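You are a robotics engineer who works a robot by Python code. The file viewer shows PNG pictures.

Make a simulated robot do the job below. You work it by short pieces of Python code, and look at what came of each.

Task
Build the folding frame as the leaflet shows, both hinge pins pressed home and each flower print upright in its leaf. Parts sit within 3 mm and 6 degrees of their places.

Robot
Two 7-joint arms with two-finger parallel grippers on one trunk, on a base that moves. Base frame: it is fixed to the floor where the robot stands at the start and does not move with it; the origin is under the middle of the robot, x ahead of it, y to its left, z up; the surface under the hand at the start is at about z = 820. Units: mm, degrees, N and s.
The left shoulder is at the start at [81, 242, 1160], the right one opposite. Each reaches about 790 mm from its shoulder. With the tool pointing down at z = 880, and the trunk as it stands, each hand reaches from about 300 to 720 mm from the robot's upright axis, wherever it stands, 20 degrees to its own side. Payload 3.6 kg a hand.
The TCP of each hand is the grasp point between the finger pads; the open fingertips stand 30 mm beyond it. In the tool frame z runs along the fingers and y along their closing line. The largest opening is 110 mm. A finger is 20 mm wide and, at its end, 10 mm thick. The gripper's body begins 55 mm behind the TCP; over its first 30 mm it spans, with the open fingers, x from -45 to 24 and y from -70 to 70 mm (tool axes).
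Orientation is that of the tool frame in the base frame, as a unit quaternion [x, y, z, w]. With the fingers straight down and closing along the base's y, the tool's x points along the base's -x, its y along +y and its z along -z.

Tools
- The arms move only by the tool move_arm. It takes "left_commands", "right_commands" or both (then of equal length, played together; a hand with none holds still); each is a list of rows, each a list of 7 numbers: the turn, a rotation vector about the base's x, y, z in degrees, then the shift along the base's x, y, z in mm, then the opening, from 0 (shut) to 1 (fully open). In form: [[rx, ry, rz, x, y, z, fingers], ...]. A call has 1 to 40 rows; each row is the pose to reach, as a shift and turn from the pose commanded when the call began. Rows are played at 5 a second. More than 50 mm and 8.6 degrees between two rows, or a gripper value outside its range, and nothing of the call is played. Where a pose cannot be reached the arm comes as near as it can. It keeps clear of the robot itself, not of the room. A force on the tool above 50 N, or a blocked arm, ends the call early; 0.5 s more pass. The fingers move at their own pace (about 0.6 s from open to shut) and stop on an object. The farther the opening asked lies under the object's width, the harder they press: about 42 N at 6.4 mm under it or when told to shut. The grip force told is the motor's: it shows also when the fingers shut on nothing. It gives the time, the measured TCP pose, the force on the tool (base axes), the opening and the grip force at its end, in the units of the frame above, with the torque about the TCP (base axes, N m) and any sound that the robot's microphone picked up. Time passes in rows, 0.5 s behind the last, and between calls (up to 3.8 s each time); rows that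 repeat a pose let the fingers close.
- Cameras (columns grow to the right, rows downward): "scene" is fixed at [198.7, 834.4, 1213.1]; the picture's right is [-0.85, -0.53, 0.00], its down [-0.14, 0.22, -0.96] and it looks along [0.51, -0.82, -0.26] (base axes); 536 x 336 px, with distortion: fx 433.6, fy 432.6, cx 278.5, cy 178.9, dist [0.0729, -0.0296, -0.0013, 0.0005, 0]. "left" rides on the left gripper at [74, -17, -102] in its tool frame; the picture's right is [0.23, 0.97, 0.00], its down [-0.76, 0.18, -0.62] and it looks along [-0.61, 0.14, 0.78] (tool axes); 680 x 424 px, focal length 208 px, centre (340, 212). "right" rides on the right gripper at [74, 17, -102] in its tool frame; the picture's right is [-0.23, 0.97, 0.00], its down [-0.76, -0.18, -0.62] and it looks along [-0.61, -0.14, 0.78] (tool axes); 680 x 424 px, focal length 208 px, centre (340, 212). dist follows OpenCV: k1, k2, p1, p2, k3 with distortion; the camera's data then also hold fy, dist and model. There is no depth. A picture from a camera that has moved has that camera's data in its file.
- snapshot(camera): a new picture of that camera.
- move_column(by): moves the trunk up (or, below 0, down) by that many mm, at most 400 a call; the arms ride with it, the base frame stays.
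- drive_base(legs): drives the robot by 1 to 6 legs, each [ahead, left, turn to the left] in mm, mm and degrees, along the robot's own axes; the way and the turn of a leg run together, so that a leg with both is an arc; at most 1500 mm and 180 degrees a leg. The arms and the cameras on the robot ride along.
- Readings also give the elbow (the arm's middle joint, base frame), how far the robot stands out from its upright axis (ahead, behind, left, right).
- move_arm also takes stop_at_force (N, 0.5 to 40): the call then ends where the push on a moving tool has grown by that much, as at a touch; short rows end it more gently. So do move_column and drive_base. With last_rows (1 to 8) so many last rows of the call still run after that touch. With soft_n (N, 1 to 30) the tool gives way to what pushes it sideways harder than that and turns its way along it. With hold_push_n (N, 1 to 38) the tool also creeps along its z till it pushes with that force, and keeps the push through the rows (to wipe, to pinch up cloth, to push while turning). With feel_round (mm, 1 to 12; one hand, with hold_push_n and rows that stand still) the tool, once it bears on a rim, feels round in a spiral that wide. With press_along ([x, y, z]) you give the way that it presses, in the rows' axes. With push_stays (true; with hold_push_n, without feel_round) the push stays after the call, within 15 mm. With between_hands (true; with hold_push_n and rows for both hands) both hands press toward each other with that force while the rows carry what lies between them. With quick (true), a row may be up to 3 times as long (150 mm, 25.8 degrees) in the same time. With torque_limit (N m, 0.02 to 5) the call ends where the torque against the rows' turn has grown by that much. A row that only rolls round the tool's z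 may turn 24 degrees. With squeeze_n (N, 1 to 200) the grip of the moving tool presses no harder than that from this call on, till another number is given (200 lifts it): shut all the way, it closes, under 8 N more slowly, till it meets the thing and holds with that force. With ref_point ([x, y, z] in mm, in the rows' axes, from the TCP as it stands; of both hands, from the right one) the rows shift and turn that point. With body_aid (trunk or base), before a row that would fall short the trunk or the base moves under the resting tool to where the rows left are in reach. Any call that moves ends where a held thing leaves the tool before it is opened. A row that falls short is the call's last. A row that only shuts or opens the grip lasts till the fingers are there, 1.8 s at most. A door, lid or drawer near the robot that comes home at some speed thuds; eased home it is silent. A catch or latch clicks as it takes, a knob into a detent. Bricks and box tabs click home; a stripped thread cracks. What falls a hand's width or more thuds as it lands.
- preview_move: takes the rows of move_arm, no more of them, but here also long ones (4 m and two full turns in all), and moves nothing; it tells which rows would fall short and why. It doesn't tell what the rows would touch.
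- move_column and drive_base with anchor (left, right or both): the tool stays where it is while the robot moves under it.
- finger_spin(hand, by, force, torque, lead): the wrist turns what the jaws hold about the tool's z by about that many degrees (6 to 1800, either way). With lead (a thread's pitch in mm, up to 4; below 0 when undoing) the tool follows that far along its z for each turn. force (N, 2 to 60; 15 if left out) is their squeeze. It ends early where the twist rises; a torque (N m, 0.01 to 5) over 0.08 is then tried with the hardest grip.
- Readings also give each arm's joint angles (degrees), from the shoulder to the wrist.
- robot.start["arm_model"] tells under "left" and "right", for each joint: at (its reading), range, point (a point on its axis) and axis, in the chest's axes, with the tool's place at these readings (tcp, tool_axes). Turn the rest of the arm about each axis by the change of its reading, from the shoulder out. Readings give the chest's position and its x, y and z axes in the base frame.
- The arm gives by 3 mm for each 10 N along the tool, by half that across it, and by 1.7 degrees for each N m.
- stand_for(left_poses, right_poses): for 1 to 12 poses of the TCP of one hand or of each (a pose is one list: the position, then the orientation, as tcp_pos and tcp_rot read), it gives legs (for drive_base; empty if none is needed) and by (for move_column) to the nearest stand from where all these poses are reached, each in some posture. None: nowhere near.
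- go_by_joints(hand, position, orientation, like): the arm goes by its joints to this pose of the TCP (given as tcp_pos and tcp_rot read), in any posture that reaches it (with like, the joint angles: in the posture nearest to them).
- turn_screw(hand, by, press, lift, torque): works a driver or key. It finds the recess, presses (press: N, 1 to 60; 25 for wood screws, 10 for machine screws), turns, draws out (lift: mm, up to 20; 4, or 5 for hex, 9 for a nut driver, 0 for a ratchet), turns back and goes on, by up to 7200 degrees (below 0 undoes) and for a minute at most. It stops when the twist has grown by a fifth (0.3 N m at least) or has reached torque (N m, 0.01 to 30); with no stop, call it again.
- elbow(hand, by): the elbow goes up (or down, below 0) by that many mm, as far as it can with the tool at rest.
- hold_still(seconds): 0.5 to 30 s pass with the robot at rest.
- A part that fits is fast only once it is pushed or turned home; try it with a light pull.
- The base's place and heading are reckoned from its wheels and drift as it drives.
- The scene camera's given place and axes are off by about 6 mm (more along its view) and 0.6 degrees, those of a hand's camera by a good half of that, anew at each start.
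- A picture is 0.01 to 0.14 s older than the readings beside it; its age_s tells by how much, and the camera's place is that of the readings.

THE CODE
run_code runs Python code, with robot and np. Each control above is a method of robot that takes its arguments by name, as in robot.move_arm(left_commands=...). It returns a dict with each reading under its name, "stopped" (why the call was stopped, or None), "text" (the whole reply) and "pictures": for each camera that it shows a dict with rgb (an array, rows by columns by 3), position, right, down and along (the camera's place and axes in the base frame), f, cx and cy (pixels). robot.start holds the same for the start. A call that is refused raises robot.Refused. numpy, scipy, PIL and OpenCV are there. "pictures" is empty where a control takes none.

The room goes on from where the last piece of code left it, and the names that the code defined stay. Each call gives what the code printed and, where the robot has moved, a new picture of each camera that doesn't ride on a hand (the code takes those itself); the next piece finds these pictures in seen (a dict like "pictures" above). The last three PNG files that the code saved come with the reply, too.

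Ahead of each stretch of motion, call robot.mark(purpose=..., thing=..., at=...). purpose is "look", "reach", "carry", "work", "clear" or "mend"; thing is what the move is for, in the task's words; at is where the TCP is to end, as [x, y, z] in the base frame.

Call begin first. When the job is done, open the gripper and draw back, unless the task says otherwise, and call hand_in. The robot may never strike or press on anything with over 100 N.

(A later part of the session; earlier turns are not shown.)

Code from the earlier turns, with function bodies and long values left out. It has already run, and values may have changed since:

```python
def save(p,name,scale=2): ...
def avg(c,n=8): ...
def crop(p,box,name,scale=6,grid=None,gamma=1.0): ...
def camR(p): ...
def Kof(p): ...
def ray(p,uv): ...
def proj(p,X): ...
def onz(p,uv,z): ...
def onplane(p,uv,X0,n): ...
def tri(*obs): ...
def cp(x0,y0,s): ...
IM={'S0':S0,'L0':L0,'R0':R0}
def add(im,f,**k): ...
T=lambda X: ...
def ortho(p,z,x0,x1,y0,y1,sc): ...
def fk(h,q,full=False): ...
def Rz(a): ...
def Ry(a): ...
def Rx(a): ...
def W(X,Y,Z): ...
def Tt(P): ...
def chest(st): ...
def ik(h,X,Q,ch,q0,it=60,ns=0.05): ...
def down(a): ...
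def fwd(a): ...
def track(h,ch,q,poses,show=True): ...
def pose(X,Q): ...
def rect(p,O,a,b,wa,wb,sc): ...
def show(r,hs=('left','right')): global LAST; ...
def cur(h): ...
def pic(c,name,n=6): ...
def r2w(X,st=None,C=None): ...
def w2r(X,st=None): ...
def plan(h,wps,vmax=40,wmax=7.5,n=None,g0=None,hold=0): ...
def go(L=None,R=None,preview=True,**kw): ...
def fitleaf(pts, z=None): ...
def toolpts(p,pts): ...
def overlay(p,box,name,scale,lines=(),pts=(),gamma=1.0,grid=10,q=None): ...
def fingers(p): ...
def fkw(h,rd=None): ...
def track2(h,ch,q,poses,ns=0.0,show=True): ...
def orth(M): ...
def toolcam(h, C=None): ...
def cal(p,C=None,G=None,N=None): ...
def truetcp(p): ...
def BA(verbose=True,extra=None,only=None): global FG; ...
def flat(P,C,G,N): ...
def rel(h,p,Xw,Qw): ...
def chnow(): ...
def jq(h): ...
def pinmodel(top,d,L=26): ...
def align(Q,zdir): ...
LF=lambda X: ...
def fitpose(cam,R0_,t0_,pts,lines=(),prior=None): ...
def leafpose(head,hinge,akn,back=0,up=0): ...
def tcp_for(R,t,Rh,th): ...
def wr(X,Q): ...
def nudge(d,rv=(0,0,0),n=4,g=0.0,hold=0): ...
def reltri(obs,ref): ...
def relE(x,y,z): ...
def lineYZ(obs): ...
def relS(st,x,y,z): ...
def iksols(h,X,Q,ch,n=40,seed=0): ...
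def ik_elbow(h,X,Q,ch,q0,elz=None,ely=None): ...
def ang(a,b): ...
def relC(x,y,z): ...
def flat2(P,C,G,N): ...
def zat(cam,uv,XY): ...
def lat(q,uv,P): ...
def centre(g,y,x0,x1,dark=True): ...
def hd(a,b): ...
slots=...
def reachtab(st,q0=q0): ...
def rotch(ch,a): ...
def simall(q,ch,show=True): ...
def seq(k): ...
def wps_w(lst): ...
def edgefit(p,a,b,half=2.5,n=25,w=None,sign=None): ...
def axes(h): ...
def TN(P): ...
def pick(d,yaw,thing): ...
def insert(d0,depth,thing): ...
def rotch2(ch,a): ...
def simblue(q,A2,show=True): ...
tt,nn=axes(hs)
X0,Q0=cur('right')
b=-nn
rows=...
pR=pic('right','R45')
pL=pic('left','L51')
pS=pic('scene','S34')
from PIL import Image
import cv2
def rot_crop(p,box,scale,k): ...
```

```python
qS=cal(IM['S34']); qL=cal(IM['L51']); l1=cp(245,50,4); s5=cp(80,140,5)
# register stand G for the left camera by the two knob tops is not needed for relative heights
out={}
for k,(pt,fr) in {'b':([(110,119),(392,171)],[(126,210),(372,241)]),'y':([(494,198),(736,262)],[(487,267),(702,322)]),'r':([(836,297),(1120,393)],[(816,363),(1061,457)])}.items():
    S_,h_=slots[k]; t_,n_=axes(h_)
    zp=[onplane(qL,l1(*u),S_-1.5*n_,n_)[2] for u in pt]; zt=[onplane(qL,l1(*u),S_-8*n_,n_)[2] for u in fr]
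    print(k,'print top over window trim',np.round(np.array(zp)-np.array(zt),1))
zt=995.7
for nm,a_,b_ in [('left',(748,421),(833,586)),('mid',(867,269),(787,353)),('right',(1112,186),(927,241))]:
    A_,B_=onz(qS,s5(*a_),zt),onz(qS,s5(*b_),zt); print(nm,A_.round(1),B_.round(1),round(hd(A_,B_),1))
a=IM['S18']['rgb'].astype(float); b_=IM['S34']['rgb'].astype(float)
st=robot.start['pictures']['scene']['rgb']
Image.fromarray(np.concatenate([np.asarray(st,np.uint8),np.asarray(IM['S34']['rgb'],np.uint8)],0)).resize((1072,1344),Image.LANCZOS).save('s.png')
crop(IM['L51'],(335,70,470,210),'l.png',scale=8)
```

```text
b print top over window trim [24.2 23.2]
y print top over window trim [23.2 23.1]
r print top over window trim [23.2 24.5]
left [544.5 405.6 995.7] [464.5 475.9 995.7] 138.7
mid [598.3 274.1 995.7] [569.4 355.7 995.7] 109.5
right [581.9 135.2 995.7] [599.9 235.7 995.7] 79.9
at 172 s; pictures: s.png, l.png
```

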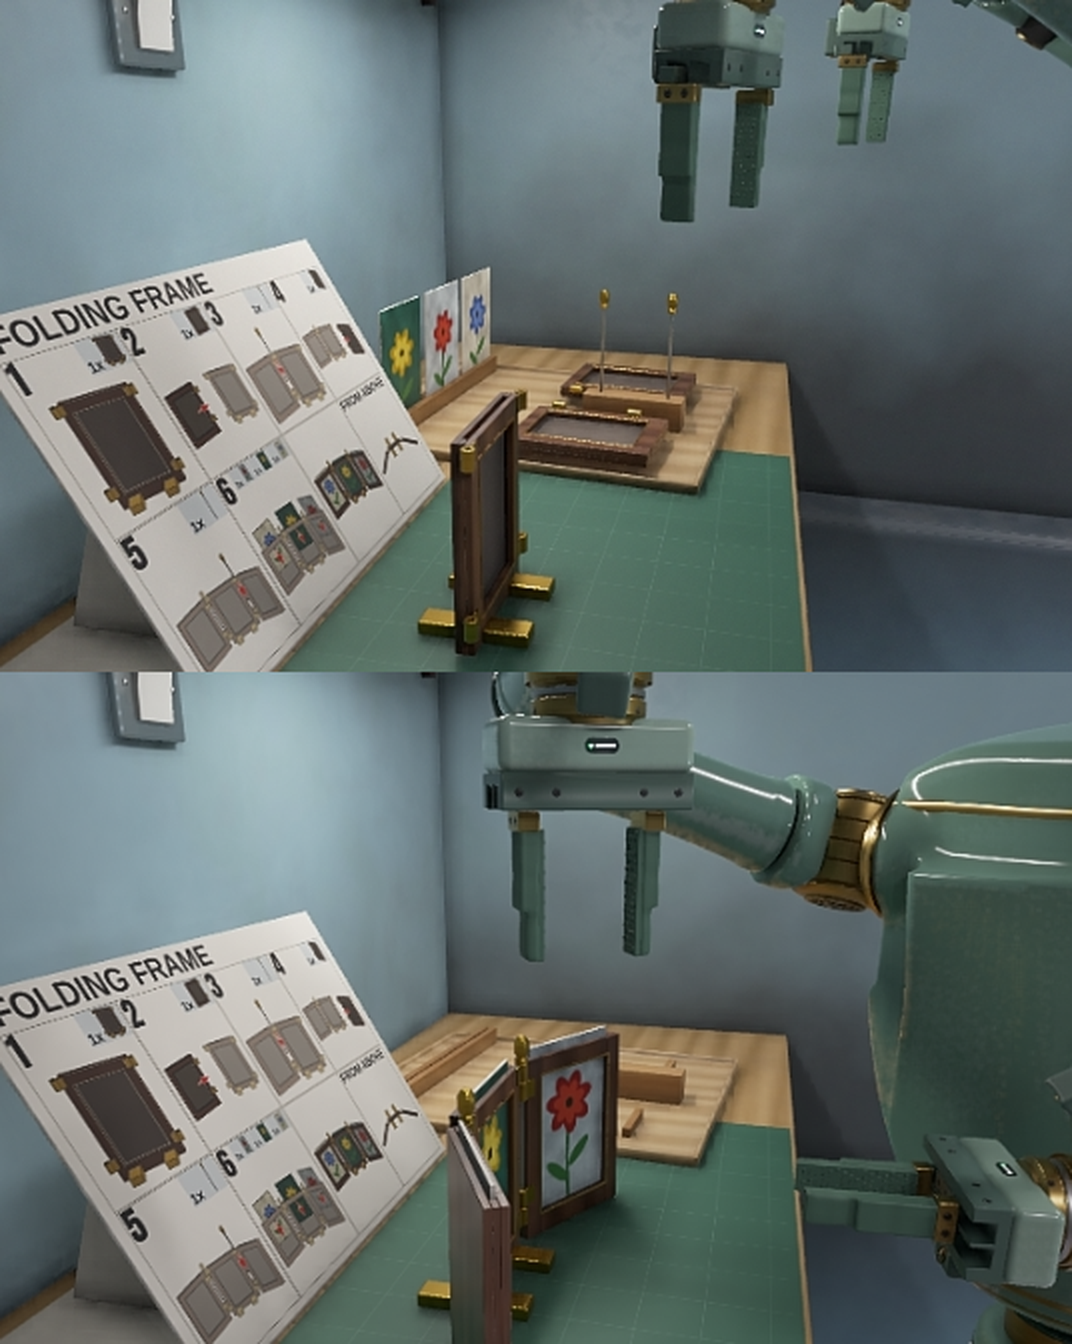

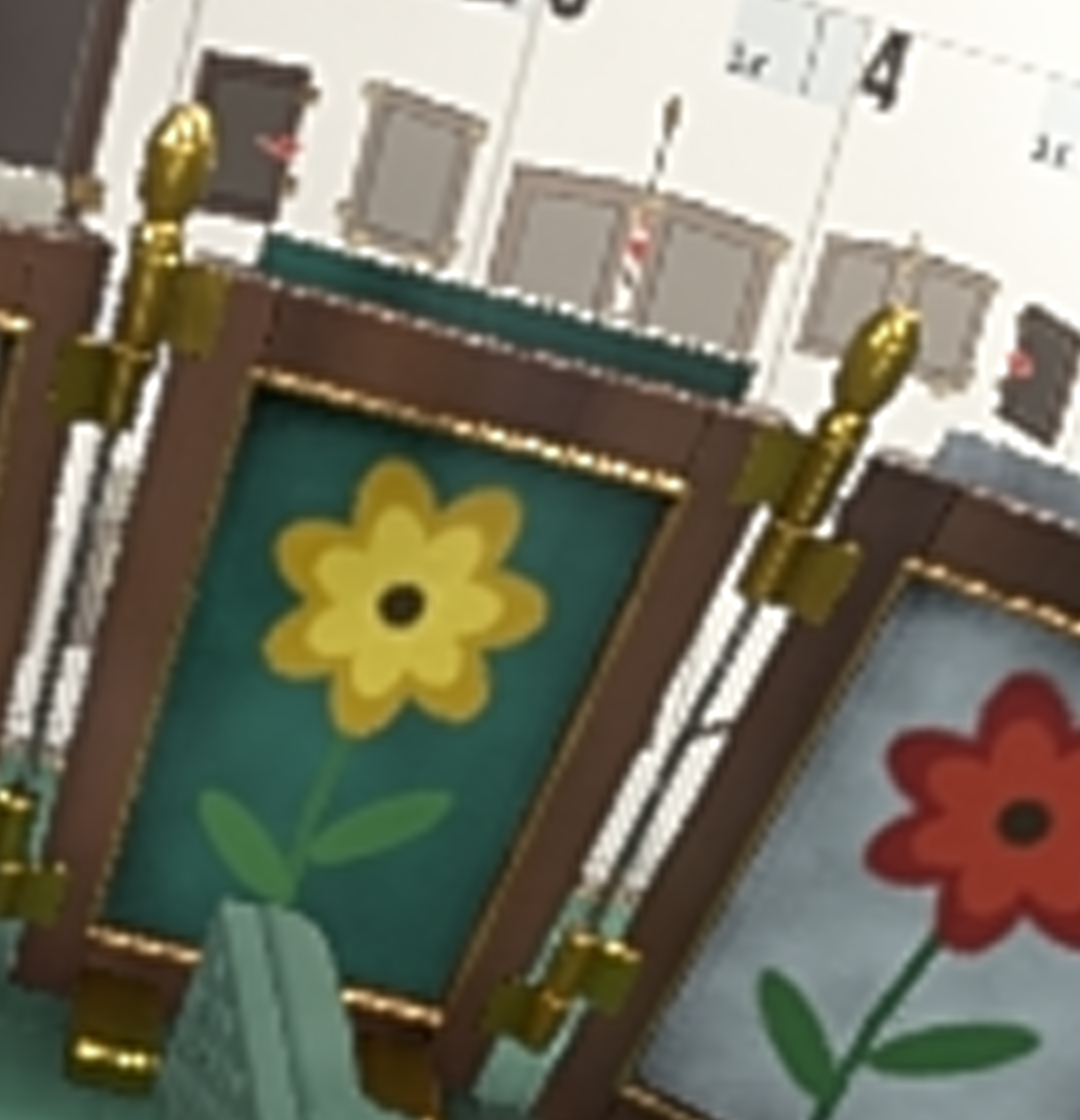

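Request:
hand_in()

```text
Handed in.
```

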